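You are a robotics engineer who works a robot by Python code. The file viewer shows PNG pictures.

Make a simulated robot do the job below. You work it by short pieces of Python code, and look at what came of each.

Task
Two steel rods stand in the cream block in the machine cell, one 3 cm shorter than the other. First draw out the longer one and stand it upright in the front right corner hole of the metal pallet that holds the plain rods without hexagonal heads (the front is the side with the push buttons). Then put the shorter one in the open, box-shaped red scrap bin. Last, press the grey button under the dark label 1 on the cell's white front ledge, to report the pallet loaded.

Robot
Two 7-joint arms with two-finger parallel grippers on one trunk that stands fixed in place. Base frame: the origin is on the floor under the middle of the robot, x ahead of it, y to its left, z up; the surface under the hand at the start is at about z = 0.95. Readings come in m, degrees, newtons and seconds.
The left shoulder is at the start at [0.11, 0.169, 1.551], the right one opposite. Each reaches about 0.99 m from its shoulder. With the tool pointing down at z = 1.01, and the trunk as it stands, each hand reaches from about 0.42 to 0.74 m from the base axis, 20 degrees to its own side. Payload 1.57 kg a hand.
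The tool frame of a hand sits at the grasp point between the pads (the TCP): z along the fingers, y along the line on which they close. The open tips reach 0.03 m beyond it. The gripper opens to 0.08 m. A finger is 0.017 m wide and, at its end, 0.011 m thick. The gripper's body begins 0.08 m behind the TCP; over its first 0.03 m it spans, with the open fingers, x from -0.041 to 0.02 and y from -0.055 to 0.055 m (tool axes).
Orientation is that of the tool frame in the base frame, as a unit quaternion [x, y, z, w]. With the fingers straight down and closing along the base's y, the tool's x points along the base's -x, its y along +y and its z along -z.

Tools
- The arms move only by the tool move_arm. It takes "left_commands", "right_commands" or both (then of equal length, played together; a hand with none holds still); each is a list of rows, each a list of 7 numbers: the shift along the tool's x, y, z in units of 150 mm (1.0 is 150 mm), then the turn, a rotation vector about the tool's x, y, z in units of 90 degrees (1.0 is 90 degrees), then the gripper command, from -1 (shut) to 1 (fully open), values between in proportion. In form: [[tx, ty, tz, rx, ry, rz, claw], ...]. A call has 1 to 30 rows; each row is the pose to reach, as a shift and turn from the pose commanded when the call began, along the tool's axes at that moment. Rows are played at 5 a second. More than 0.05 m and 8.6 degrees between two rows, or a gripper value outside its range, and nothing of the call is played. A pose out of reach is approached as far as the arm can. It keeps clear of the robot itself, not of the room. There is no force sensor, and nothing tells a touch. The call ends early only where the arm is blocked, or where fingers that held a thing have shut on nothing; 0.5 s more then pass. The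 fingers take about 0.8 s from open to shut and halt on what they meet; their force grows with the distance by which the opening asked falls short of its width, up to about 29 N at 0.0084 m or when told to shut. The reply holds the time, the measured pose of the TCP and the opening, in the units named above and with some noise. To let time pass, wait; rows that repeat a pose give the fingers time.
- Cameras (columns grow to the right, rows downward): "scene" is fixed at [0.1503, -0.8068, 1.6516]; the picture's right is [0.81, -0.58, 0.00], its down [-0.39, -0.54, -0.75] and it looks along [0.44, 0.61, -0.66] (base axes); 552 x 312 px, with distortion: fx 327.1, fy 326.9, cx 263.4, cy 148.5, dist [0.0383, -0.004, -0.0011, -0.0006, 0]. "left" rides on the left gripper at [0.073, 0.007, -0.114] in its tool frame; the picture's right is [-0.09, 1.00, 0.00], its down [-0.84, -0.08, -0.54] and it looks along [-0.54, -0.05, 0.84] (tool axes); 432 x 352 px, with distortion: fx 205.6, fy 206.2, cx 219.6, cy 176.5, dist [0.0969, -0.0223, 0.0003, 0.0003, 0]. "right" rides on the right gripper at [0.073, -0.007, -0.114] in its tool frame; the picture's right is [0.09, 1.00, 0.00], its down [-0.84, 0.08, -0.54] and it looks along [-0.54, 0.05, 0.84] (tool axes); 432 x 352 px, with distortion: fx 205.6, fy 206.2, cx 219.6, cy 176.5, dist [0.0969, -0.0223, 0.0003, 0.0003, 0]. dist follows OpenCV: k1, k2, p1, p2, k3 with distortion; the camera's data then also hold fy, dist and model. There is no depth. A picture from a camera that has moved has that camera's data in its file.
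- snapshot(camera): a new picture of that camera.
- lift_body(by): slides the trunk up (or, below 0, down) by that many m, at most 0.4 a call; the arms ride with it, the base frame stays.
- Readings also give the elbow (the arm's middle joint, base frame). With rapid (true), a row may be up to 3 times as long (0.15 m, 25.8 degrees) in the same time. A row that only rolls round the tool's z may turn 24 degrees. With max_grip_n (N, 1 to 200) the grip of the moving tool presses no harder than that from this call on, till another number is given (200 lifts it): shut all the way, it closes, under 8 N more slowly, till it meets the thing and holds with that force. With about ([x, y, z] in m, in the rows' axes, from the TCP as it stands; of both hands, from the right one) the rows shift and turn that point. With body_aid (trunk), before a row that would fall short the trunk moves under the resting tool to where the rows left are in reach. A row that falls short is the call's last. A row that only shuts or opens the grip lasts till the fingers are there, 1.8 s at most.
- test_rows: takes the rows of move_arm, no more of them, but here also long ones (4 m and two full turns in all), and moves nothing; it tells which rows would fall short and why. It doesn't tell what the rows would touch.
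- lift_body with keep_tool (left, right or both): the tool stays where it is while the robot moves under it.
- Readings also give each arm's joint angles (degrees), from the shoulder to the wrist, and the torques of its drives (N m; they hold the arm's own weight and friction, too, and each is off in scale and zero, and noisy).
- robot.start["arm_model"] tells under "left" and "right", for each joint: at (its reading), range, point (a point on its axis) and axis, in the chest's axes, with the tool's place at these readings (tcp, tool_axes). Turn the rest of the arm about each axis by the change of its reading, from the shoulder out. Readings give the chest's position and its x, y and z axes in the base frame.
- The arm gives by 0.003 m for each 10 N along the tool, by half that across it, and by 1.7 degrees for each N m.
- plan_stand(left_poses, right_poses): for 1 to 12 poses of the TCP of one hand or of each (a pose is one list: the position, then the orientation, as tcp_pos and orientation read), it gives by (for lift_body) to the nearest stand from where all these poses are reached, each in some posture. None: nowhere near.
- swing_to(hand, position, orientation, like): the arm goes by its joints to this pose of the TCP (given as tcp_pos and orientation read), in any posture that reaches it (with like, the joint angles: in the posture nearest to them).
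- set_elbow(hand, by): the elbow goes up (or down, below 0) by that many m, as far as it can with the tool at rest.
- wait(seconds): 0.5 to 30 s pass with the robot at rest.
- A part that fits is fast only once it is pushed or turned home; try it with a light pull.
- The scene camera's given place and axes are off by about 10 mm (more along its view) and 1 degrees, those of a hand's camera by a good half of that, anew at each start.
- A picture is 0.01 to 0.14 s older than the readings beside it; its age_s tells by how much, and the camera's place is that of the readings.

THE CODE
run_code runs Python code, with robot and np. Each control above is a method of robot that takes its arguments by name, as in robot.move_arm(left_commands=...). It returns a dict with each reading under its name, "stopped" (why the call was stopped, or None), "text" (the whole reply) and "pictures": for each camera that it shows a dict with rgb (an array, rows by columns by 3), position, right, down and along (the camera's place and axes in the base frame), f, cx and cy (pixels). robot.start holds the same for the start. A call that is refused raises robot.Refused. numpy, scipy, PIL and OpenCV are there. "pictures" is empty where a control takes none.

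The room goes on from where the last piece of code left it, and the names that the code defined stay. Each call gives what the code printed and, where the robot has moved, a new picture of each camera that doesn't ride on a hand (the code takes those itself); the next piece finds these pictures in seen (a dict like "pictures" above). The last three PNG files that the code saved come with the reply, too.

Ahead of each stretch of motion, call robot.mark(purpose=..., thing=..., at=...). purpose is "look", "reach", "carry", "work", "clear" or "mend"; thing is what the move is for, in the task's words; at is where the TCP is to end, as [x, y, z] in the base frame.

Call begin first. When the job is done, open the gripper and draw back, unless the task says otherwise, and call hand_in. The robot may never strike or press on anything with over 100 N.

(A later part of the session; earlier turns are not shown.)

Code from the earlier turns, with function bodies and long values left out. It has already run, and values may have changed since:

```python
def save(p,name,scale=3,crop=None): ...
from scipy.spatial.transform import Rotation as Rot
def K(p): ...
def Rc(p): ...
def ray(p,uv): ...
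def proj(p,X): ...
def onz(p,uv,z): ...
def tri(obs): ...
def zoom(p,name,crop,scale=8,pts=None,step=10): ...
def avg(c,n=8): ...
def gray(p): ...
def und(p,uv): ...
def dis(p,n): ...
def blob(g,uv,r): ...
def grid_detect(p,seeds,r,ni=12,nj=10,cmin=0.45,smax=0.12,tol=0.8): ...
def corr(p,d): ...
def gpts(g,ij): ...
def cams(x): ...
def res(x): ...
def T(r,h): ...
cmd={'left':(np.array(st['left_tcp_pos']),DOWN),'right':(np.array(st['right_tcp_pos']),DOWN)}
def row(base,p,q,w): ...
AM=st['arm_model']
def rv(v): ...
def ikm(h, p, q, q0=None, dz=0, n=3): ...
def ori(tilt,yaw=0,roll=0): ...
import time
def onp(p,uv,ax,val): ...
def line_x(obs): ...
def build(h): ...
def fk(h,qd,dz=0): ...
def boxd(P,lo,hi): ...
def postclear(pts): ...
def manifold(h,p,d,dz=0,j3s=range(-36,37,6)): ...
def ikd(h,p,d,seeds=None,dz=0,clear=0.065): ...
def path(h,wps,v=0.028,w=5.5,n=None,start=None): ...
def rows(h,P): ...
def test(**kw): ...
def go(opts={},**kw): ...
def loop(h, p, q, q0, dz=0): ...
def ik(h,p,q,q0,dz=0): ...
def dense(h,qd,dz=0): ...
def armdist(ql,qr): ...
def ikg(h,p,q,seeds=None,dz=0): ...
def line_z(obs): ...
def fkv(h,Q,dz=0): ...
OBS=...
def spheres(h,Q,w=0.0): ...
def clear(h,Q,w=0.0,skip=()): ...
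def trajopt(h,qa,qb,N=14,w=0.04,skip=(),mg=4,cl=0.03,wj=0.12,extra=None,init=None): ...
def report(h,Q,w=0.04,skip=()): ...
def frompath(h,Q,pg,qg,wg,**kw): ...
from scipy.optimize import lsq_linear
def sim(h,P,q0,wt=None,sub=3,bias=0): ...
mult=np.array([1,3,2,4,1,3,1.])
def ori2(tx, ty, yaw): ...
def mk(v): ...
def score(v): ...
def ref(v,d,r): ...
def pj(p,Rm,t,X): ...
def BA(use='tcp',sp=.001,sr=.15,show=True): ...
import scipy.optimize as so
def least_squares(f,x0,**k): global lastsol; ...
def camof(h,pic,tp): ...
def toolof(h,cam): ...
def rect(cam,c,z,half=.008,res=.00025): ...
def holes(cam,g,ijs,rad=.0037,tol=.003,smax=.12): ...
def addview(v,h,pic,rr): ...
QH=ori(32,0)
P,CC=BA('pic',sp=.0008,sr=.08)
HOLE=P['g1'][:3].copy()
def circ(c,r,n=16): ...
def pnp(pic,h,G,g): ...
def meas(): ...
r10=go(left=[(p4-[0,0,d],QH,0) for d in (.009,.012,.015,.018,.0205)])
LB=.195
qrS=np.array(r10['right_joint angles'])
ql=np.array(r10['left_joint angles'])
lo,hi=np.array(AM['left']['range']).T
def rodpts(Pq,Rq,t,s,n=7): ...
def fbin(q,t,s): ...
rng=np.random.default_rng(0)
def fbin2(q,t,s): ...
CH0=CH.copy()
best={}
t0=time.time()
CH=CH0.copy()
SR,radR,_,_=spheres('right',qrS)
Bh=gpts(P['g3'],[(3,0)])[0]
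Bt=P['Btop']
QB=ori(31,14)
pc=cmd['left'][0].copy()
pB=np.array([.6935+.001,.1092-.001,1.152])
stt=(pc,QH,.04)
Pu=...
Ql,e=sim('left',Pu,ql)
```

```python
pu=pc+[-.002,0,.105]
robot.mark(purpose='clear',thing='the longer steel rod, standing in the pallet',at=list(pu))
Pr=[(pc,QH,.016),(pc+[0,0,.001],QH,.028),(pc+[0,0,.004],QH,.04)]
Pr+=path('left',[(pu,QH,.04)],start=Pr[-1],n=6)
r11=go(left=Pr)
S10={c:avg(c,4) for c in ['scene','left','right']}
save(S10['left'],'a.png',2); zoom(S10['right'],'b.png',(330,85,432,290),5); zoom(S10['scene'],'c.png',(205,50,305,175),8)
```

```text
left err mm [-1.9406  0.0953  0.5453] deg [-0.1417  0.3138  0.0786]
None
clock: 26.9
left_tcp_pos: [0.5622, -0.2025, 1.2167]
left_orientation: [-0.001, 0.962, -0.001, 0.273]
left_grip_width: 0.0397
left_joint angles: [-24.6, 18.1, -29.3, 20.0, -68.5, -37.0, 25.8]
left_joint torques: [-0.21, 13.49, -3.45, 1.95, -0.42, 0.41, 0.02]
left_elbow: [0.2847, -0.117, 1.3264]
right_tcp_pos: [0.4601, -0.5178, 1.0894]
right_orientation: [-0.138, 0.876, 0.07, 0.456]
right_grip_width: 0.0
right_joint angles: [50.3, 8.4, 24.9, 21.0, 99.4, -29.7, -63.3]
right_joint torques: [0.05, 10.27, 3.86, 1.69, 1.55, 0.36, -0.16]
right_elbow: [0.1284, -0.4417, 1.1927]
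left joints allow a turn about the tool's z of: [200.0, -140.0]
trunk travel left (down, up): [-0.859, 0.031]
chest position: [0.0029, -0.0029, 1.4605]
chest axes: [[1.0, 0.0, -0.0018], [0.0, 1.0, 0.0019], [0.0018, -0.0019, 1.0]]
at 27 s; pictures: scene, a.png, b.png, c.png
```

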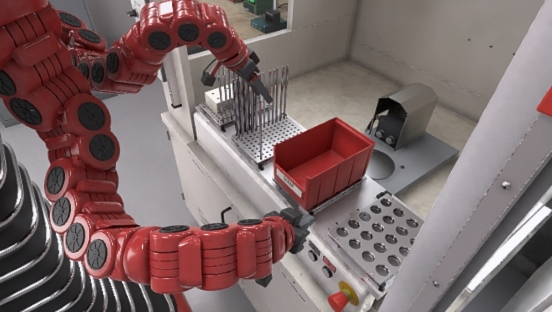

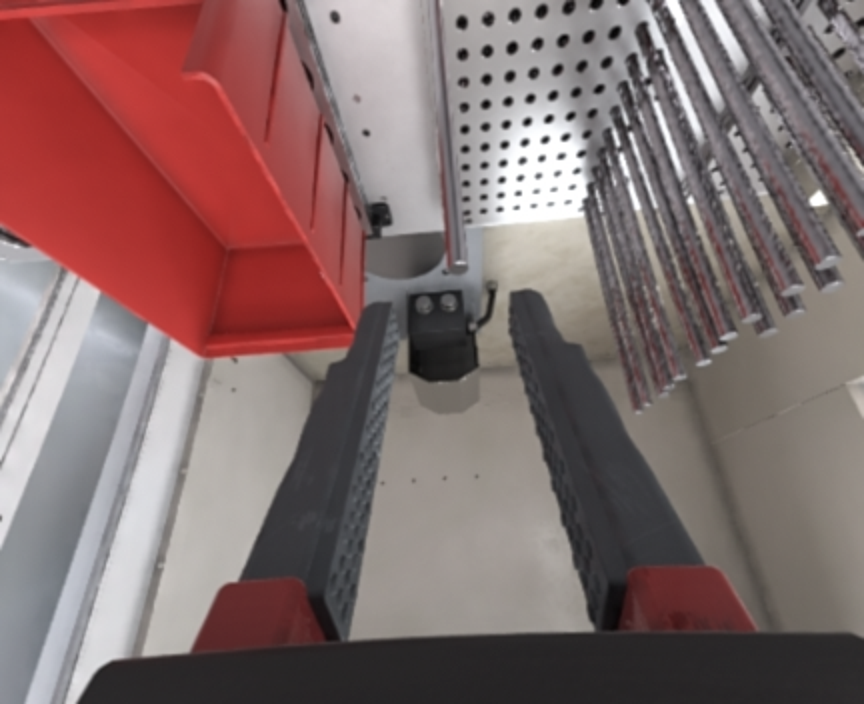

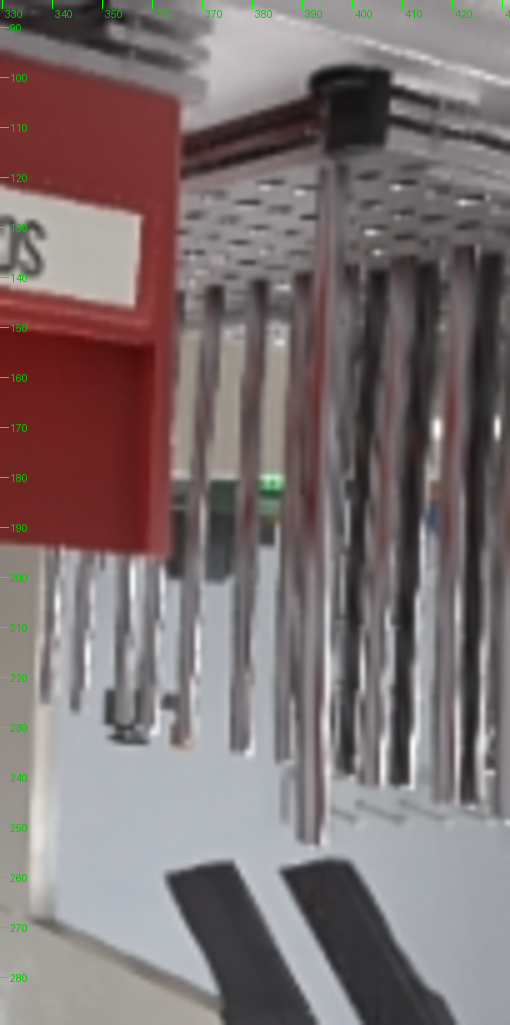

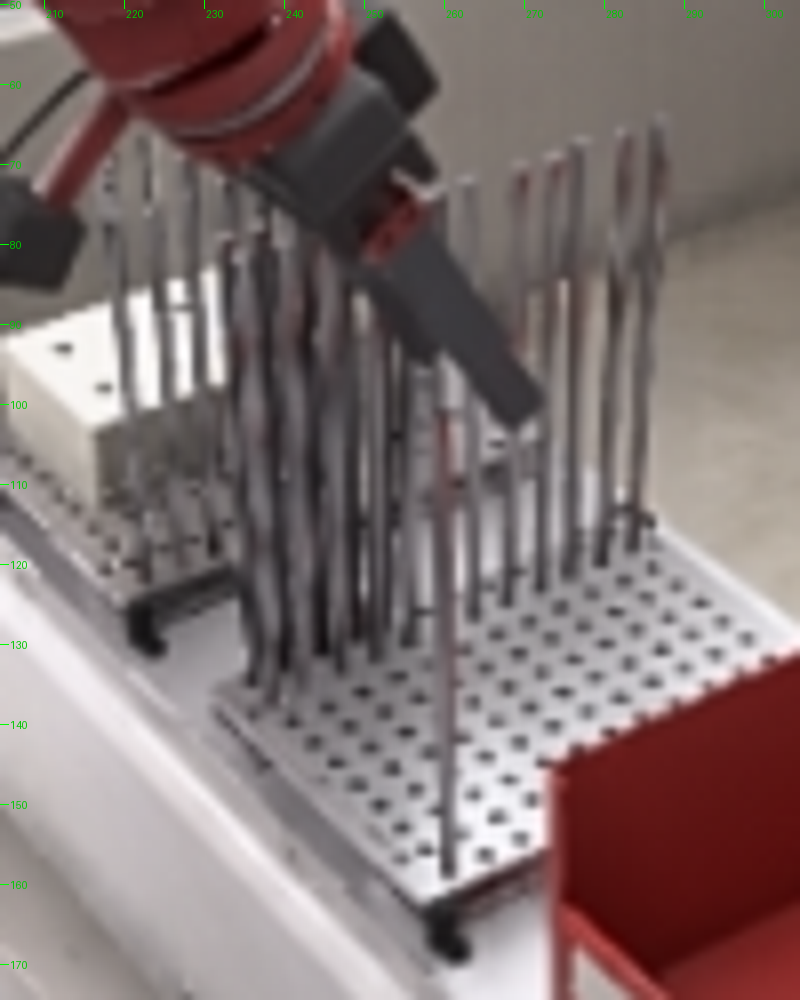

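```python
cl=corr(S10['left'],P['left'])
At,e=tri([(cl,(228.5,133.5)),(CC['r6'],(392,253))]); print('A top',At,e,'lean deg',np.degrees(np.arctan(np.linalg.norm((At-HOLE)[:2])/(At-HOLE)[2])))
Pu=path('left',[((.572,-.185,1.243),ori(33,1),.04),((.62,-.06,1.254),ori(36,7),.04),((.675,.065,1.25),ori(34,13),.04),((.692,.105,1.222),ori(32,14),.038),(pB+[0,0,.035],QB,.034),(pB,QB,.028)],v=.028)
r=robot.test_rows(left_commands=rows('left',Pu)); assert 'every row' in r['text'],r['text']
assert At[2]<1.183
robot.mark(purpose='reach',thing='the shorter steel rod in the cream block',at=list(pB))
r12=go(left=Pu)
S11={c:avg(c,4) for c in ['scene','left']}
c=corr(S11['left'],P['left']); G=holes(c,P['g2'],[(i,j) for i in range(12) for j in range(4)]); print(len(G))
if len(G)>3: c=pnp(S11['left'],'left',G,P['g2'])
tp=toolof('left',c); print(tp[0]); print('top',tp[1].inv().apply(Bt-tp[0]),'hole',tp[1].inv().apply(Bh-tp[0]),'mid',tp[1].inv().apply(Bh+(Bt-Bh)*.82-tp[0]))
save(S11['left'],'a.png',2.5)
```

```text
A top [ 0.565  -0.2002  1.1794] [np.float64(0.0004201551858476947), np.float64(0.0004201551858474732)] lean deg 0.7609011784411028
left err mm [-2.5  0.5 -0.5] deg [-0.1639  0.0243 -0.102 ]
None
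clock: 31.1
left_tcp_pos: [0.692, 0.1087, 1.1515]
left_orientation: [-0.117, 0.957, 0.031, 0.265]
left_grip_width: 0.0296
left_joint angles: [9.3, 13.5, -28.6, 23.2, -59.8, -33.7, 1.4]
left_joint torques: [-0.52, 13.65, -3.71, 1.7, -0.07, 0.43, -0.06]
left_elbow: [0.3928, 0.0447, 1.2783]
right_tcp_pos: [0.4603, -0.5177, 1.0894]
right_orientation: [-0.138, 0.876, 0.07, 0.456]
right_grip_width: 0.0
right_joint angles: [50.3, 8.4, 24.8, 20.9, 99.3, -29.7, -63.6]
right_joint torques: [0.29, 10.31, 3.9, 1.67, 1.6, 0.35, -0.15]
right_elbow: [0.1284, -0.4417, 1.1927]
left joints allow a turn about the tool's z of: [170.0, -170.0]
trunk travel left (down, up): [-0.859, 0.031]
chest position: [0.0027, -0.0028, 1.4603]
chest axes: [[1.0, 0.0, -0.0022], [0.0, 1.0, 0.0012], [0.0022, -0.0012, 1.0]]
13
[0.6921 0.1096 1.1526]
top [-0.0159 -0.0033 -0.0241] hole [0.069  0.0009 0.115 ] mid [-0.0006 -0.0026  0.0009]
at 31 s; pictures: scene, a.png
```

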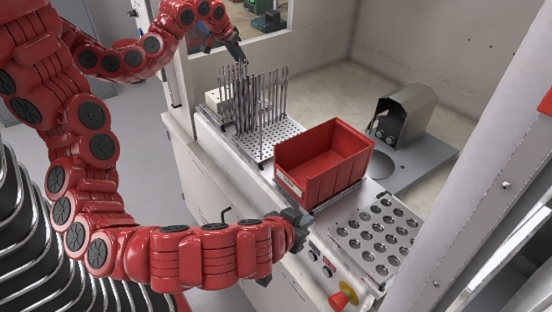

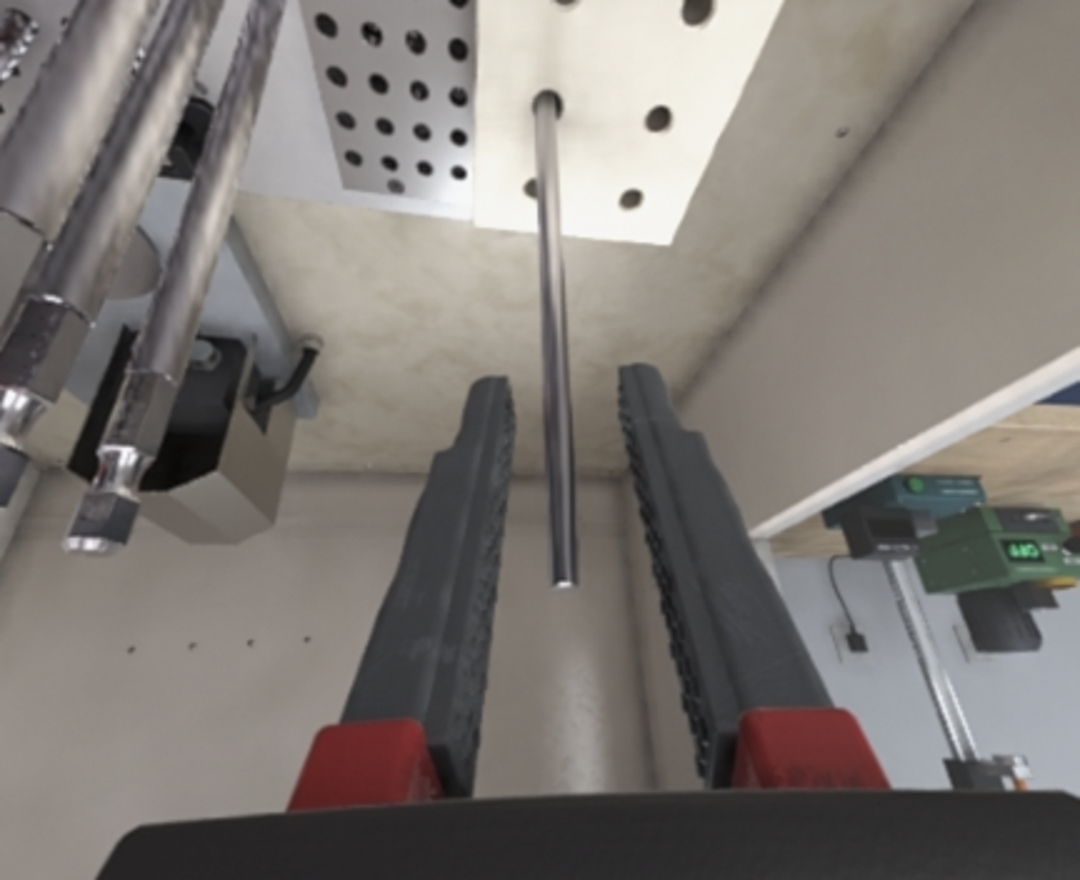

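```python
LB=.197; tB,sB=30.7,.029; OFF=np.array([-.0035,.0005,.004])
CH=np.array(r12['chest position'])-OFF   # model now gives true places
def sim(h,P_,q0,sub=3,bias=0.0):
    m=AM[h]; lo,hi=np.array(m['range']).T; q=np.clip(np.array(q0,float),lo-.3,hi+.3); lo=lo-.4; hi=hi+.4; out=[];errs=[]
    for p,o,_ in P_:
        for k in range(sub):
            Pq,Rq,_=fkv(h,np.vstack([q,q+np.eye(7)*1e-3]))
            E=np.c_[(Pq-p)*200,np.degrees(Rot.from_matrix(Rq@o.as_matrix().T).as_rotvec())]; J=(E[1:]-E[0]).T/1e-3
            q=q+lsq_linear(np.vstack([J,np.eye(7)*.08]),np.r_[-E[0],.08*bias*((lo+hi)/2-q)],bounds=(lo-q-1e-9,hi-q+1e-9)).x
        out.append(q.copy()); errs.append(np.linalg.norm(fkv(h,q)[0][0]-p))
    return np.array(out),np.array(errs)
SR,radR,_,_=spheres('right',qrS)
def rodclear(Q):
    Pq,Rq,_=fkv('left',Q); rp=rodpts(Pq,Rq,tB,sB,21); return {k:boxd(rp,*b).min(1)-.0033 for k,b in OBS.items() if k!='B'},rp
def rep2(Q,w=.01):
    Pq,Rq,_=fkv('left',Q); c=clear('left',Q,w,('B',)); c2,rp=rodclear(Q)
    for i in range(len(Q)):
        k=min(c,key=lambda k:c[k][i]); k2=min(c2,key=lambda k:c2[k][i]); z=Rq[i][:,2]
        print(Pq[i].round(3),'t%.0f a%.0f'%(np.degrees(np.arccos(-z[2])),np.degrees(np.arctan2(z[1],z[0]))),np.round(Q[i]).astype(int),k,round(c[k][i],3),'| tip',rp[i,-1].round(3),k2,round(c2[k2][i],3),'| arm %.3f'%armdist(Q[i],qrS))
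def fb3(q):
    Pq,Rq,_=fkv('left',q); rp=rodpts(Pq,Rq,tB,sB)[0]; return np.r_[fbin2(q,tB,sB),1.0*(rp[[0,-1],1]+.361),.01*max(0,2.5-q[3]),20*max(0,.5685-rp[0,0])]
o=so.least_squares(fb3,best[0,28][0][1],bounds=(lo+5/mult,hi-5/mult),x_scale=10/mult,max_nfev=600); qF=o.x; rep2(qF[None],.024)
pF,RF,_=fk('left',qF); oF=Rot.from_matrix(RF); print(RF)
pUpB=pB+[0,0,.06]
qU=sim('left',path('left',[(pUpB,QB,0)],n=5),r12['left_joint angles'])[0][-1]
pPre=pF+[-.012,.012,.085]; qPre=sim('left',path('left',[(pPre,oF,0)],n=6,start=(pF,oF,0)),qF)[0][-1]; print(qU,qPre,fk('left',qPre)[0]-pPre)
def extra(Q,Pq,Rq):
    rp=rodpts(Pq,Rq,tB,sB,9)[1:-1]
    return np.concatenate([5*np.maximum(0,.045-boxd(rp,*b).min(1)) for k,b in OBS.items() if k!='B'])
qM=sim('left',path('left',[((.69,.02,1.36),ori(50,10,-40),0)],n=12,start=(pUpB,QB,0)),qU)[0][-1]
QT=trajopt('left',qU,qPre,N=18,w=.01,skip=('B',),mg=6,cl=.04,wj=.08,extra=extra,init=np.vstack([np.linspace(qU,qM,7)[:-1],np.linspace(qM,qPre,13)])); rep2(QT)
```

```text
[ 0.597 -0.376  1.045] t44 a-17 [-57  24  -1   2 -37 -17 -80] binFL 0.012 | tip [ 0.753 -0.363  0.985] table 0.005 | arm 0.173
[[ 0.705   0.2491  0.664 ]
 [ 0.4898 -0.8482 -0.2019]
 [ 0.5129  0.4675 -0.72  ]]
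[  9.1387  16.7121 -28.7115  23.0927 -60.81   -36.7934   1.1106] [-52.502   20.6292  -5.0731  12.3015 -33.8991 -25.9127 -97.3979] [ 0. -0. -0.]
[0.694 0.108 1.212] t31 a14 [  9  17 -29  23 -61 -37   1] hex 0.054 | tip [0.695 0.108 1.044] block 0.021 | arm 0.338
[0.704 0.081 1.231] t36 a18 [  4  17 -28  22 -64 -36  -4] hex 0.044 | tip [0.713 0.105 1.065] block 0.041 | arm 0.326
[0.712 0.054 1.247] t40 a20 [  0  18 -27  21 -66 -35  -9] hex 0.049 | tip [0.731 0.099 1.087] hex 0.04 | arm 0.313
[0.715 0.024 1.26 ] t45 a21 [ -4  18 -26  21 -68 -33 -14] hex 0.061 | tip [0.746 0.088 1.108] hex 0.043 | arm 0.298
[ 0.717 -0.007  1.271] t49 a21 [ -9  19 -25  20 -70 -32 -19] plain 0.07 | tip [0.76  0.073 1.13 ] hex 0.053 | arm 0.283
[ 0.716 -0.039  1.28 ] t53 a19 [-12  19 -24  19 -72 -31 -24] plain 0.069 | tip [0.773 0.054 1.152] plain 0.06 | arm 0.268
[ 0.714 -0.071  1.288] t56 a18 [-16  19 -23  19 -73 -30 -30] plain 0.077 | tip [0.784 0.031 1.174] plain 0.049 | arm 0.254
[ 0.71  -0.103  1.293] t59 a16 [-20  19 -22  18 -74 -30 -35] plain 0.085 | tip [0.794 0.004 1.195] plain 0.041 | arm 0.241
[ 0.702 -0.134  1.295] t62 a13 [-24  19 -21  18 -74 -29 -41] plain 0.096 | tip [ 0.799 -0.026  1.21 ] plain 0.041 | arm 0.227
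[ 0.689 -0.165  1.289] t62 a10 [-28  19 -20  18 -73 -29 -47] A 0.098 | tip [ 0.796 -0.059  1.214] plain 0.04 | arm 0.212
[ 0.673 -0.195  1.28 ] t62 a7 [-32  19 -19  18 -71 -28 -53] A 0.088 | tip [ 0.789 -0.095  1.213] plain 0.037 | arm 0.197
[ 0.655 -0.225  1.268] t61 a4 [-36  19 -17  18 -69 -29 -59] A 0.08 | tip [ 0.78  -0.131  1.208] plain 0.053 | arm 0.182
[ 0.636 -0.254  1.256] t59 a1 [-40  19 -16  18 -66 -29 -65] A 0.079 | tip [ 0.769 -0.168  1.2  ] plain 0.084 | arm 0.169
[ 0.617 -0.281  1.242] t58 a-2 [-43  19 -15  17 -63 -29 -71] A 0.08 | tip [ 0.758 -0.206  1.19 ] A 0.094 | arm 0.157
[ 0.598 -0.308  1.228] t56 a-6 [-46  19 -13  17 -59 -29 -76] A 0.089 | tip [ 0.746 -0.244  1.177] binL 0.085 | arm 0.148
[ 0.582 -0.331  1.211] t53 a-9 [-49  19 -12  16 -54 -29 -81] binL 0.09 | tip [ 0.734 -0.281  1.161] binL 0.058 | arm 0.142
[ 0.57 -0.35  1.19] t51 a-12 [-51  20 -10  16 -48 -28 -87] binFL 0.081 | tip [ 0.726 -0.313  1.139] binL 0.041 | arm 0.141
[ 0.568 -0.362  1.162] t47 a-14 [-53  20  -8  14 -42 -28 -92] binFR 0.066 | tip [ 0.724 -0.336  1.106] binB 0.038 | arm 0.150
[ 0.585 -0.364  1.13 ] t44 a-17 [-53  21  -5  12 -34 -26 -97] binR 0.047 | tip [ 0.741 -0.351  1.07 ] binB 0.021 | arm 0.171
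at 31 s; pictures: none, as the robot has not moved
```

```python
def boxpts(x,y,z,st_=.006):
    g=np.stack(np.meshgrid(*[np.linspace(a,b,int(np.ceil((b-a)/st_))+1) for a,b in (x,y,z)]),-1).reshape(-1,3); return g
def handpts(w):
    a=np.linspace(0,2*np.pi,24); cyl=np.array([[.045*np.cos(t),.045*np.sin(t),z] for t in a for z in np.arange(-.26,-.13,.01)])
    return np.vstack([boxpts((-.009,.009),(-w/2-.012,w/2+.012),(0,.032)),boxpts((-.01,.01),(-w/2-.019,w/2+.019),(-.08,0)),boxpts((-.041,.02),(-.055,.055),(-.11,-.08)),boxpts((-.05,.035),(-.055,.055),(-.14,-.11)),cyl,boxpts((.05,.1),(-.018,.032),(-.15,-.095))])
def hclear(p,o,w,obs=None):
    X=p+o.apply(handpts(w)); return {k:round(float(boxd(X,*b).min()),3) for k,b in OBS.items() if k!='B' and boxd(X,*b).min()<.045}
uB=np.array([np.sin(np.radians(tB)),0,np.cos(np.radians(tB))])
for d in ([0,0,0],[-.003,0,0],[-.003,-.005,0],[-.003,.005,0]): print(d,hclear(pF+d,oF,.028))
# same rod direction, hand rolled a little nearer level
ud=oF.apply(uB)
for a in (-12,-6,6):
    o2=Rot.from_rotvec(ud*np.radians(a))*oF; Q_,e=sim('left',[(pF+[-.003,0,0],o2,0)]*3,qF); print(a,o2.as_matrix()[2,1].round(2),np.round(Q_[-1]),e[-1].round(4),hclear(pF+[-.003,0,0],o2,.028))
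pF2=pF+[-.003,0,-.002]
Pq,Rq,_=fkv('left',QT)
wps=[(pB+[0,0,.03],QB,0),(pUpB,QB,0)]+[(Pq[i],Rot.from_matrix(Rq[i]),0) for i in range(2,13)]+[(Pq[14]+[.008,-.003,0],Rot.from_matrix(Rq[14]),0),(np.array([.586,-.355,1.18]),Rot.from_matrix(Rq[16]),0),(np.array([.586,-.369,1.12]),oF,0)]
PB=path('left',wps,v=.03,w=6.5); print(len(PB))
PD=path('left',[(pF2,oF,0)],start=PB[-1],n=7)
Q_,e=sim('left',PB+PD,r12['left_joint angles']); rep2(Q_); print(e.max())
for w in PB[-4:]+PD: print(hclear(*w[:2],.008))
test(left=PB); test(left=(PB[::2]+PD))
```

```text
[0, 0, 0] {'table': 0.028, 'binL': 0.011, 'binR': 0.017, 'binF': 0.009, 'binFL': 0.002, 'binFR': 0.015}
[-0.003, 0, 0] {'table': 0.028, 'binL': 0.012, 'binR': 0.02, 'binF': 0.006, 'binFL': 0.004, 'binFR': 0.017}
[-0.003, -0.005, 0] {'table': 0.028, 'binL': 0.017, 'binR': 0.016, 'binF': 0.006, 'binFL': 0.008, 'binFR': 0.016}
[-0.003, 0.005, 0] {'table': 0.028, 'binL': 0.008, 'binR': 0.022, 'binF': 0.006, 'binFL': 0.003, 'binFR': 0.018}
-12 0.63 [-56.  20.  -1.   8. -34. -18. -77.] 0.0 {'table': 0.027, 'binL': 0.013, 'binR': 0.02, 'binF': 0.002, 'A': 0.044, 'binFL': 0.009, 'binFR': 0.023}
-6 0.55 [-56.  21.  -1.   6. -35. -18. -80.] 0.0 {'table': 0.027, 'binL': 0.012, 'binR': 0.021, 'binF': 0.004, 'binFL': 0.007, 'binFR': 0.02}
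6 0.38 [-58.  27.  -0.  -2. -40. -16. -79.] 0.0049 {'table': 0.029, 'binL': 0.014, 'binR': 0.016, 'binF': 0.009, 'binFL': 0.004, 'binFR': 0.014}
32
[0.694 0.108 1.164] t31 a14 [ 10  14 -29  23 -60 -34   2] hex 0.026 | tip [0.695 0.108 0.996] block -0.003 | arm 0.332
[0.694 0.108 1.187] t31 a14 [  9  15 -29  23 -60 -36   1] hex 0.046 | tip [0.695 0.108 1.019] block -0.003 | arm 0.335
[0.695 0.108 1.216] t31 a14 [  9  17 -29  23 -61 -37   1] hex 0.055 | tip [0.696 0.108 1.048] block 0.025 | arm 0.339
[0.7   0.093 1.23 ] t34 a17 [  7  18 -29  22 -63 -36  -2] hex 0.05 | tip [0.705 0.107 1.063] block 0.04 | arm 0.333
[0.705 0.078 1.237] t36 a18 [  5  18 -29  22 -65 -35  -4] hex 0.047 | tip [0.716 0.105 1.072] hex 0.046 | arm 0.325
[0.71  0.062 1.243] t39 a20 [  4  18 -29  21 -67 -34  -7] hex 0.047 | tip [0.726 0.102 1.081] hex 0.041 | arm 0.317
[0.713 0.045 1.251] t42 a20 [  2  18 -29  20 -70 -34  -9] hex 0.052 | tip [0.736 0.097 1.093] hex 0.04 | arm 0.309
[0.715 0.027 1.259] t44 a21 [  1  18 -30  20 -72 -33 -12] hex 0.06 | tip [0.745 0.09  1.105] hex 0.042 | arm 0.301
[0.716 0.008 1.265] t47 a21 [  0  18 -30  19 -74 -32 -14] hex 0.067 | tip [0.753 0.081 1.118] hex 0.047 | arm 0.292
[ 0.717 -0.011  1.272] t49 a20 [ -1  19 -31  18 -76 -31 -17] plain 0.069 | tip [0.761 0.071 1.132] hex 0.054 | arm 0.284
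[ 0.716 -0.03   1.278] t52 a20 [ -2  19 -31  17 -78 -31 -19] plain 0.068 | tip [0.769 0.06  1.146] hex 0.061 | arm 0.277
[ 0.716 -0.049  1.283] t54 a19 [ -2  19 -32  17 -80 -30 -21] plain 0.072 | tip [0.777 0.047 1.159] plain 0.056 | arm 0.270
[ 0.714 -0.069  1.288] t56 a18 [ -3  19 -32  16 -81 -30 -23] plain 0.077 | tip [0.784 0.032 1.173] plain 0.05 | arm 0.265
[ 0.712 -0.089  1.292] t58 a17 [ -3  19 -33  15 -83 -29 -26] plain 0.081 | tip [0.79  0.016 1.187] plain 0.044 | arm 0.259
[ 0.709 -0.11   1.294] t60 a15 [ -3  20 -34  14 -84 -29 -28] plain 0.087 | tip [ 0.796 -0.002  1.199] plain 0.041 | arm 0.254
[ 0.703 -0.13   1.295] t61 a13 [ -2  20 -35  13 -85 -28 -30] plain 0.095 | tip [ 0.799 -0.022  1.209] plain 0.041 | arm 0.249
[ 0.696 -0.151  1.292] t62 a11 [ -2  20 -36  12 -86 -28 -32] plain 0.103 | tip [ 0.798 -0.044  1.214] plain 0.041 | arm 0.243
[ 0.686 -0.171  1.287] t62 a9 [ -2  20 -36  11 -86 -28 -34] A 0.096 | tip [ 0.795 -0.066  1.215] plain 0.04 | arm 0.237
[ 0.675 -0.191  1.281] t62 a8 [ -3  20 -36  10 -85 -28 -37] A 0.09 | tip [ 0.79  -0.089  1.213] plain 0.037 | arm 0.228
[ 0.664 -0.21   1.274] t61 a6 [ -4  20 -36  10 -84 -28 -40] A 0.084 | tip [ 0.785 -0.113  1.211] plain 0.042 | arm 0.219
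[ 0.652 -0.229  1.267] t61 a4 [ -6  20 -36  10 -83 -28 -44] A 0.08 | tip [ 0.778 -0.136  1.207] plain 0.057 | arm 0.211
[ 0.64  -0.248  1.259] t60 a2 [ -7  21 -36   9 -82 -28 -46] A 0.078 | tip [ 0.771 -0.16   1.202] plain 0.076 | arm 0.204
[ 0.629 -0.266  1.25 ] t59 a-0 [ -7  21 -36   8 -79 -28 -49] A 0.079 | tip [ 0.765 -0.185  1.196] A 0.096 | arm 0.201
[ 0.619 -0.285  1.242] t58 a-3 [ -8  22 -36   7 -76 -28 -50] A 0.083 | tip [ 0.76  -0.211  1.19 ] A 0.097 | arm 0.199
[ 0.609 -0.304  1.232] t56 a-5 [ -9  23 -35   6 -71 -27 -52] A 0.089 | tip [ 0.755 -0.238  1.181] binL 0.092 | arm 0.199
[ 0.601 -0.321  1.22 ] t55 a-7 [-11  24 -34   5 -67 -27 -54] A 0.094 | tip [ 0.75  -0.263  1.17 ] binL 0.071 | arm 0.199
[ 0.593 -0.337  1.205] t53 a-9 [-13  25 -33   4 -62 -26 -56] binL 0.087 | tip [ 0.745 -0.287  1.155] binL 0.052 | arm 0.198
[ 0.587 -0.351  1.188] t51 a-11 [-16  26 -31   3 -58 -25 -58] binL 0.08 | tip [ 0.741 -0.31   1.137] binL 0.038 | arm 0.200
[ 0.586 -0.359  1.168] t49 a-13 [-18  27 -29   2 -53 -24 -61] binL 0.072 | tip [ 0.742 -0.328  1.115] binB 0.024 | arm 0.206
[ 0.586 -0.366  1.147] t47 a-15 [-20  28 -27   1 -49 -22 -64] binR 0.054 | tip [ 0.743 -0.343  1.091] binB 0.019 | arm 0.212
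[ 0.586 -0.369  1.129] t45 a-16 [-22  28 -25  -1 -46 -21 -67] binR 0.043 | tip [ 0.743 -0.352  1.071] binB 0.019 | arm 0.216
[ 0.586 -0.369  1.12 ] t44 a-17 [-23  29 -24  -1 -44 -20 -68] binR 0.04 | tip [ 0.742 -0.356  1.06 ] binB 0.019 | arm 0.219
[ 0.587 -0.37   1.114] t44 a-17 [-24  28 -24  -1 -45 -20 -68] binR 0.039 | tip [ 0.743 -0.357  1.054] binB 0.019 | arm 0.217
[ 0.588 -0.371  1.103] t44 a-17 [-26  28 -22  -1 -46 -19 -68] binR 0.038 | tip [ 0.744 -0.358  1.043] binB 0.018 | arm 0.214
[ 0.589 -0.372  1.089] t44 a-17 [-29  27 -20  -1 -47 -19 -68] binFL 0.031 | tip [ 0.746 -0.359  1.029] binB 0.016 | arm 0.210
[ 0.591 -0.373  1.074] t44 a-17 [-33  27 -17  -1 -47 -18 -68] binFL 0.022 | tip [ 0.747 -0.36   1.014] binB 0.015 | arm 0.205
[ 0.592 -0.374  1.06 ] t44 a-17 [-38  26 -14  -1 -47 -17 -69] binFL 0.016 | tip [ 0.748 -0.362  1.   ] binB 0.013 | arm 0.199
[ 0.593 -0.375  1.049] t44 a-17 [-43  26 -10  -1 -46 -17 -69] binFL 0.014 | tip [ 0.749 -0.363  0.989] table 0.008 | arm 0.193
[ 0.594 -0.376  1.043] t44 a-17 [-47  26  -8  -1 -45 -16 -70] binF 0.011 | tip [ 0.75  -0.363  0.983] table 0.003 | arm 0.188
0.00021992938731168452
{}
{}
{'binR': 0.038}
{'binR': 0.037}
{'binR': 0.036}
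{'binL': 0.045, 'binR': 0.035, 'binFL': 0.043, 'binFR': 0.042}
{'binL': 0.032, 'binR': 0.034, 'binF': 0.038, 'binFL': 0.03, 'binFR': 0.037}
{'binL': 0.02, 'binR': 0.032, 'binF': 0.029, 'binFL': 0.018, 'binFR': 0.034}
{'binL': 0.012, 'binR': 0.031, 'binF': 0.02, 'binFL': 0.006, 'binFR': 0.029}
{'table': 0.037, 'binL': 0.012, 'binR': 0.022, 'binF': 0.013, 'binFL': 0.005, 'binFR': 0.02}
{'table': 0.031, 'binL': 0.012, 'binR': 0.018, 'binF': 0.01, 'binFL': 0.004, 'binFR': 0.016}
Traceback (most recent call last):
  File "code47", line 22, in <module>
    test(left=PB); test(left=(PB[::2]+PD))
    ~~~~^^^^^^^^^
  File "code13", line 16, in test
    r=robot.test_rows(**{h+'_commands':rows(h,P) for h,P in kw.items()}); print(r['text'])
Refused: the rows must be a list of 1 to 30 entries
at 31 s; pictures: none, as the robot has not moved
```

```python
HP=handpts(.028)
def fb4(q):
    Pq,Rq,_=fkv('left',q); rp=rodpts(Pq,Rq,tB,sB)[0]; X=Pq[0]+HP@Rq[0].T
    c=np.array([boxd(X,*OBS[k]).min() for k in ('binL','binR','binF','binFL','binFR','A')])
    return np.r_[rp[0,2]-.97,5*(rp[-1,2]-.984),20*np.maximum(0,np.array([.016]*5+[.04])-c),20*max(0,rp[-1,0]-.748),20*max(0,.566-rp[0,0]),.8*(rp[[0,-1],1]+.361),.05*Rq[0][2,1],.01*max(0,4-q[3])]
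outs=[]
for k in range(6):
    o=so.least_squares(fb4,qF+(rng.normal(size=7)*[3,.5,1,.5,4,.5,15] if k else 0),bounds=(lo+5/mult,hi-5/mult),x_scale=10/mult,max_nfev=250); outs.append((o.cost,o.x))
outs.sort(key=lambda a:a[0])
for c_,q_ in outs:
    p_,R_,_=fk('left',q_); print(round(c_*1e3,2),R_[2,1].round(2),hclear(p_,Rot.from_matrix(R_),.028)); rep2(q_[None])
```

```text
5.82 0.27 {'binL': 0.016, 'binR': 0.037, 'binF': 0.024, 'binFL': 0.016, 'binFR': 0.032}
[ 0.591 -0.356  1.062] t34 a-13 [ -55   25   -1    3  -26  -22 -102] binFL 0.009 | tip [ 0.741 -0.349  0.985] table 0.005 | arm 0.186
5.89 0.26 {'binL': 0.016, 'binR': 0.036, 'binF': 0.023, 'binFL': 0.016, 'binFR': 0.031}
[ 0.591 -0.356  1.062] t34 a-12 [ -55   26   -1    2  -26  -21 -100] binFL 0.01 | tip [ 0.74  -0.347  0.984] table 0.004 | arm 0.186
6.13 0.63 {'table': 0.041, 'binL': 0.025, 'binR': 0.016, 'binF': 0.016, 'binFL': 0.016, 'binFR': 0.024}
[ 0.601 -0.383  1.06 ] t44 a-20 [-56  24  -1   3 -34 -17 -65] binFL 0.023 | tip [ 0.748 -0.354  0.984] table 0.003 | arm 0.177
6.13 0.63 {'table': 0.041, 'binL': 0.025, 'binR': 0.016, 'binF': 0.016, 'binFL': 0.016, 'binFR': 0.024}
[ 0.601 -0.383  1.06 ] t44 a-20 [-56  24  -1   3 -34 -17 -65] binFL 0.023 | tip [ 0.748 -0.354  0.984] table 0.003 | arm 0.177
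6.74 0.42 {'binL': 0.022, 'binR': 0.016, 'binF': 0.021, 'binFL': 0.016, 'binFR': 0.026}
[ 0.591 -0.38   1.066] t36 a-22 [-54  26  -2   2 -24 -19 -92] binFL 0.021 | tip [ 0.738 -0.374  0.985] table 0.005 | arm 0.189
103.84 0.0 {'table': 0.032, 'binL': 0.0, 'binR': 0.034, 'binF': 0.016, 'binFL': 0.0, 'binFR': 0.025}
[ 0.594 -0.351  1.04 ] t39 a-11 [ -56   24   -1    3  -33  -20 -122] binFL -0.012 | tip [ 0.748 -0.38   0.981] table 0.0 | arm 0.178
at 31 s; pictures: none, as the robot has not moved
```

```python
qF=outs[0][1]; pF,RF,_=fk('left',qF); oF=Rot.from_matrix(RF); pF2=pF+[.002,-.006,-.005]; print(pF2,pF2+oF.apply(uB)*.168,hclear(pF2,oF,.028))
def slerp(a,b,s): return a*Rot.from_rotvec((a.inv()*b).as_rotvec()*s)
Pq,Rq,_=fkv('left',QT); o12=Rot.from_matrix(Rq[12])
wps=[(Pq[i]+[0,0,.004],Rot.from_matrix(Rq[i]),0) for i in range(1,13)]+[(np.array([.608,-.305,1.232]),slerp(o12,oF,.3),0),(np.array([.59,-.345,1.19]),slerp(o12,oF,.68),0),(np.array([.588,-.36,1.135]),oF,0)]
PB=path('left',wps,v=.03,w=6.5,start=(pUpB,QB,0)); print(len(PB))
if len(PB)>30: PB=path('left',wps,n=30,start=(pUpB,QB,0))
PD=path('left',[(pF2,oF,0)],start=PB[-1],n=7)
Q_,e=sim('left',PB+PD,qU); c2,_=rodclear(Q_[:-2]); print(e.max(),{k:v.min().round(3) for k,v in c2.items() if v.min()<.05})
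print([min(list(hclear(*w[:2],.008).values())+[.05]) for w in PB+PD])
r=robot.test_rows(left_commands=rows('left',[(pUpB,QB,0)]+PB[1::2]+PD)); assert 'every row' in r['text'],r['text']
robot.mark(purpose='reach',thing='the shorter steel rod in the cream block',at=list(pB))
r13=go(opts=dict(max_grip_n=28),left=[(pB,QB,0)])
assert 0.002<r13['left_grip_width']<0.009
robot.mark(purpose='carry',thing='the shorter steel rod, to the red scrap bin',at=list(pF2))
r14=go(left=path('left',[(pUpB,QB,0)],n=6))
S12={c:avg(c,3) for c in ['scene','left']}
save(S12['left'],'a.png',2.5)
```

```text
[ 0.5934 -0.362   1.0573] [ 0.7426 -0.3547  0.9805] {'table': 0.042, 'binL': 0.013, 'binR': 0.029, 'binF': 0.023, 'binFL': 0.011, 'binFR': 0.026}
31
0.002731378370295319 {'table': np.float64(0.018), 'binL': np.float64(0.03), 'binB': np.float64(0.02), 'binF': np.float64(0.042), 'plain': np.float64(0.04), 'hex': np.float64(0.041), 'block': np.float64(0.027)}
[0.05, 0.05, 0.05, 0.05, 0.05, 0.05, 0.05, 0.05, 0.05, 0.05, 0.05, 0.05, 0.05, 0.05, 0.05, 0.05, 0.05, 0.05, 0.05, 0.05, 0.05, 0.05, 0.05, 0.05, 0.05, 0.05, 0.05, 0.05, 0.05, 0.05, 0.05, 0.05, 0.041, 0.037, 0.026, 0.015, 0.011]
Traceback (most recent call last):
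  File "code49", line 11, in <module>
    r=robot.test_rows(left_commands=rows('left',[(pUpB,QB,0)]+PB[1::2]+PD)); assert 'every row' in r['text'],r['text']
                                                                                    ^^^^^^^^^^^^^^^^^^^^^^^^
AssertionError: left hand would fall short: row 23 (row 23: the arm can't take that pose from this posture; short by 0.005 m and 0.0 degrees; the last pose is in reach with the trunk moved by -0.05 m; with body_aid the robot looks for a place from which the rows are in reach)
at 31 s; pictures: scene
```

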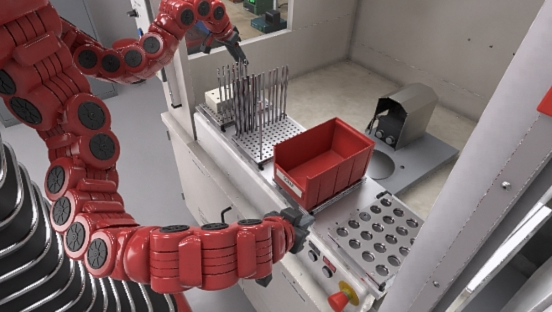

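```python
pPre=np.array([.592,-.361,1.13])
wps=[(Pq[i]+[0,0,.004],Rot.from_matrix(Rq[i]),0) for i in range(1,13)]+[(np.array([.608,-.305,1.232]),slerp(o12,oF,.3),0),(np.array([.593,-.345,1.19]),slerp(o12,oF,.68),0),(pPre,oF,0)]
PB=path('left',wps,n=30,start=(pUpB,QB,0))
r=robot.test_rows(left_commands=rows('left',[(pUpB,QB,0)]+PB[1:])); assert 'every row' in r['text'],r['text']
robot.mark(purpose='reach',thing='the shorter steel rod in the cream block',at=list(pB))
r13=go(opts=dict(max_grip_n=28),left=[(pB,QB,0)])
assert 0.002<r13['left_grip_width']<0.009
robot.mark(purpose='carry',thing='the shorter steel rod, to the red scrap bin',at=list(pF2))
r14=go(left=path('left',[(pUpB,QB,0)],n=6))
S12={c:avg(c,3) for c in ['scene','left']}
save(S12['left'],'a.png',2.5)
```

```text
left err mm [-2.9  0.5 -0.7] deg [-0.1639  0.0243 -0.102 ]
None
clock: 31.8
left_tcp_pos: [0.6916, 0.1087, 1.1513]
left_orientation: [-0.117, 0.957, 0.031, 0.265]
left_grip_width: 0.0064
left_joint angles: [9.2, 13.5, -28.5, 23.2, -59.9, -33.7, 1.4]
left_joint torques: [0.14, 13.11, -3.98, 2.17, 0.06, 0.58, -0.03]
left_elbow: [0.3928, 0.0447, 1.2783]
right_tcp_pos: [0.4601, -0.5178, 1.0894]
right_orientation: [-0.138, 0.876, 0.07, 0.456]
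right_grip_width: 0.0
right_joint angles: [50.3, 8.4, 24.8, 20.9, 99.3, -29.7, -63.6]
right_joint torques: [0.15, 10.86, 3.66, 1.86, 1.55, 0.34, -0.17]
right_elbow: [0.1284, -0.4417, 1.1927]
left joints allow a turn about the tool's z of: [170.0, -170.0]
trunk travel left (down, up): [-0.859, 0.031]
chest position: [0.0027, -0.0028, 1.4603]
chest axes: [[1.0, 0.0, -0.0022], [0.0, 1.0, 0.0012], [0.0022, -0.0012, 1.0]]
left err mm [-1.7  0.2 -0.4] deg [-0.1639  0.0243 -0.102 ]
None
clock: 33.5
left_tcp_pos: [0.6928, 0.1084, 1.2116]
left_orientation: [-0.117, 0.957, 0.031, 0.265]
left_grip_width: 0.0064
left_joint angles: [7.9, 16.5, -28.2, 23.6, -60.9, -36.9, 0.4]
left_joint torques: [0.36, 14.12, -3.36, 2.59, 0.11, 0.77, 0.02]
left_elbow: [0.4091, 0.0401, 1.3186]
right_tcp_pos: [0.4602, -0.5178, 1.0894]
right_orientation: [-0.138, 0.876, 0.07, 0.456]
right_grip_width: 0.0
right_joint angles: [50.3, 8.4, 24.8, 20.9, 99.3, -29.7, -63.6]
right_joint torques: [0.18, 10.27, 3.89, 1.81, 1.54, 0.3, -0.15]
right_elbow: [0.1284, -0.4417, 1.1927]
left joints allow a turn about the tool's z of: [170.0, -170.0]
trunk travel left (down, up): [-0.859, 0.031]
chest position: [0.0029, -0.0028, 1.4603]
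chest axes: [[1.0, 0.0, -0.0023], [0.0, 1.0, 0.0012], [0.0023, -0.0012, 1.0]]
at 33 s; pictures: scene, a.png
```

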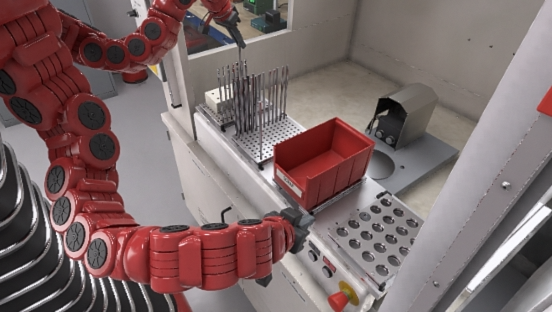

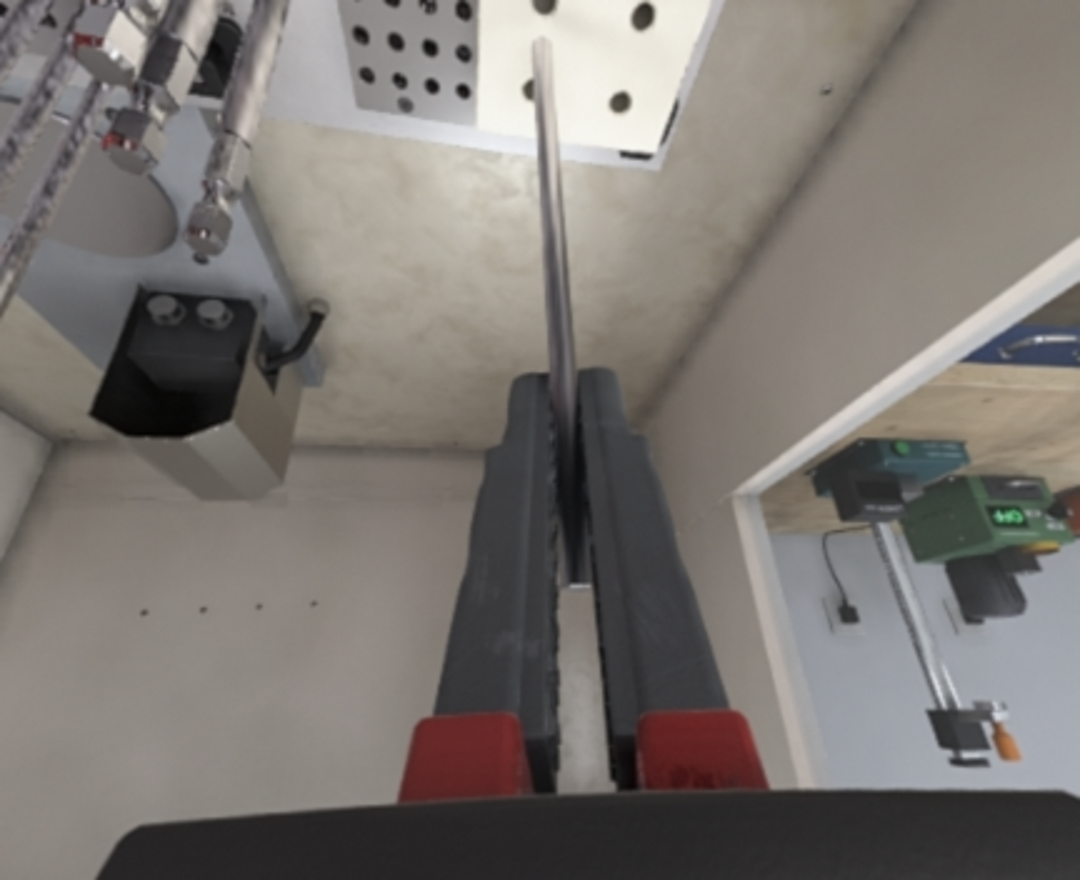

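```python
c=corr(S12['left'],P['left']); tp=toolof('left',c); print('predicted tip px',proj(c,tp[0]+tp[1].apply(uB)*.168),'seen (216.5,19)')
r=robot.test_rows(left_commands=rows('left',PB)); assert 'every row' in r['text'],r['text']
r15=go(left=PB)
S13={c:avg(c,3) for c in ['scene','left','right']}
save(S13['left'],'a.png',2.5); zoom(S13['scene'],'b.png',(200,50,400,235),6,step=20); save(S13['right'],'c.png',2.5)
```

```text
predicted tip px [[216.0102  18.2994]] seen (216.5,19)
left err mm [-1.9  0.  -0.5] deg [0.0033 0.2232 0.304 ]
None
clock: 39.9
left_tcp_pos: [0.5901, -0.361, 1.1295]
left_orientation: [0.947, 0.131, 0.274, 0.104]
left_grip_width: 0.0064
left_joint angles: [-34.2, 30.6, -15.5, -1.7, -28.2, -21.6, -91.3]
left_joint torques: [-0.56, 18.64, 0.3, 4.93, -0.98, 0.51, 0.02]
left_elbow: [0.357, -0.1589, 1.3827]
right_tcp_pos: [0.4602, -0.5178, 1.0894]
right_orientation: [-0.138, 0.876, 0.07, 0.456]
right_grip_width: 0.0
right_joint angles: [50.5, 8.4, 24.9, 21.1, 99.5, -29.7, -63.1]
right_joint torques: [-0.09, 10.39, 3.71, 1.65, 1.48, 0.37, -0.22]
right_elbow: [0.1238, -0.4417, 1.187]
left joints allow a turn about the tool's z of: [80.0, -280.0]
trunk travel left (down, up): [-0.859, 0.031]
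chest position: [0.0047, -0.0032, 1.4594]
chest axes: [[1.0, 0.0001, -0.0021], [-0.0001, 1.0, 0.0022], [0.0021, -0.0022, 1.0]]
at 40 s; pictures: scene, a.png, b.png, c.png
```

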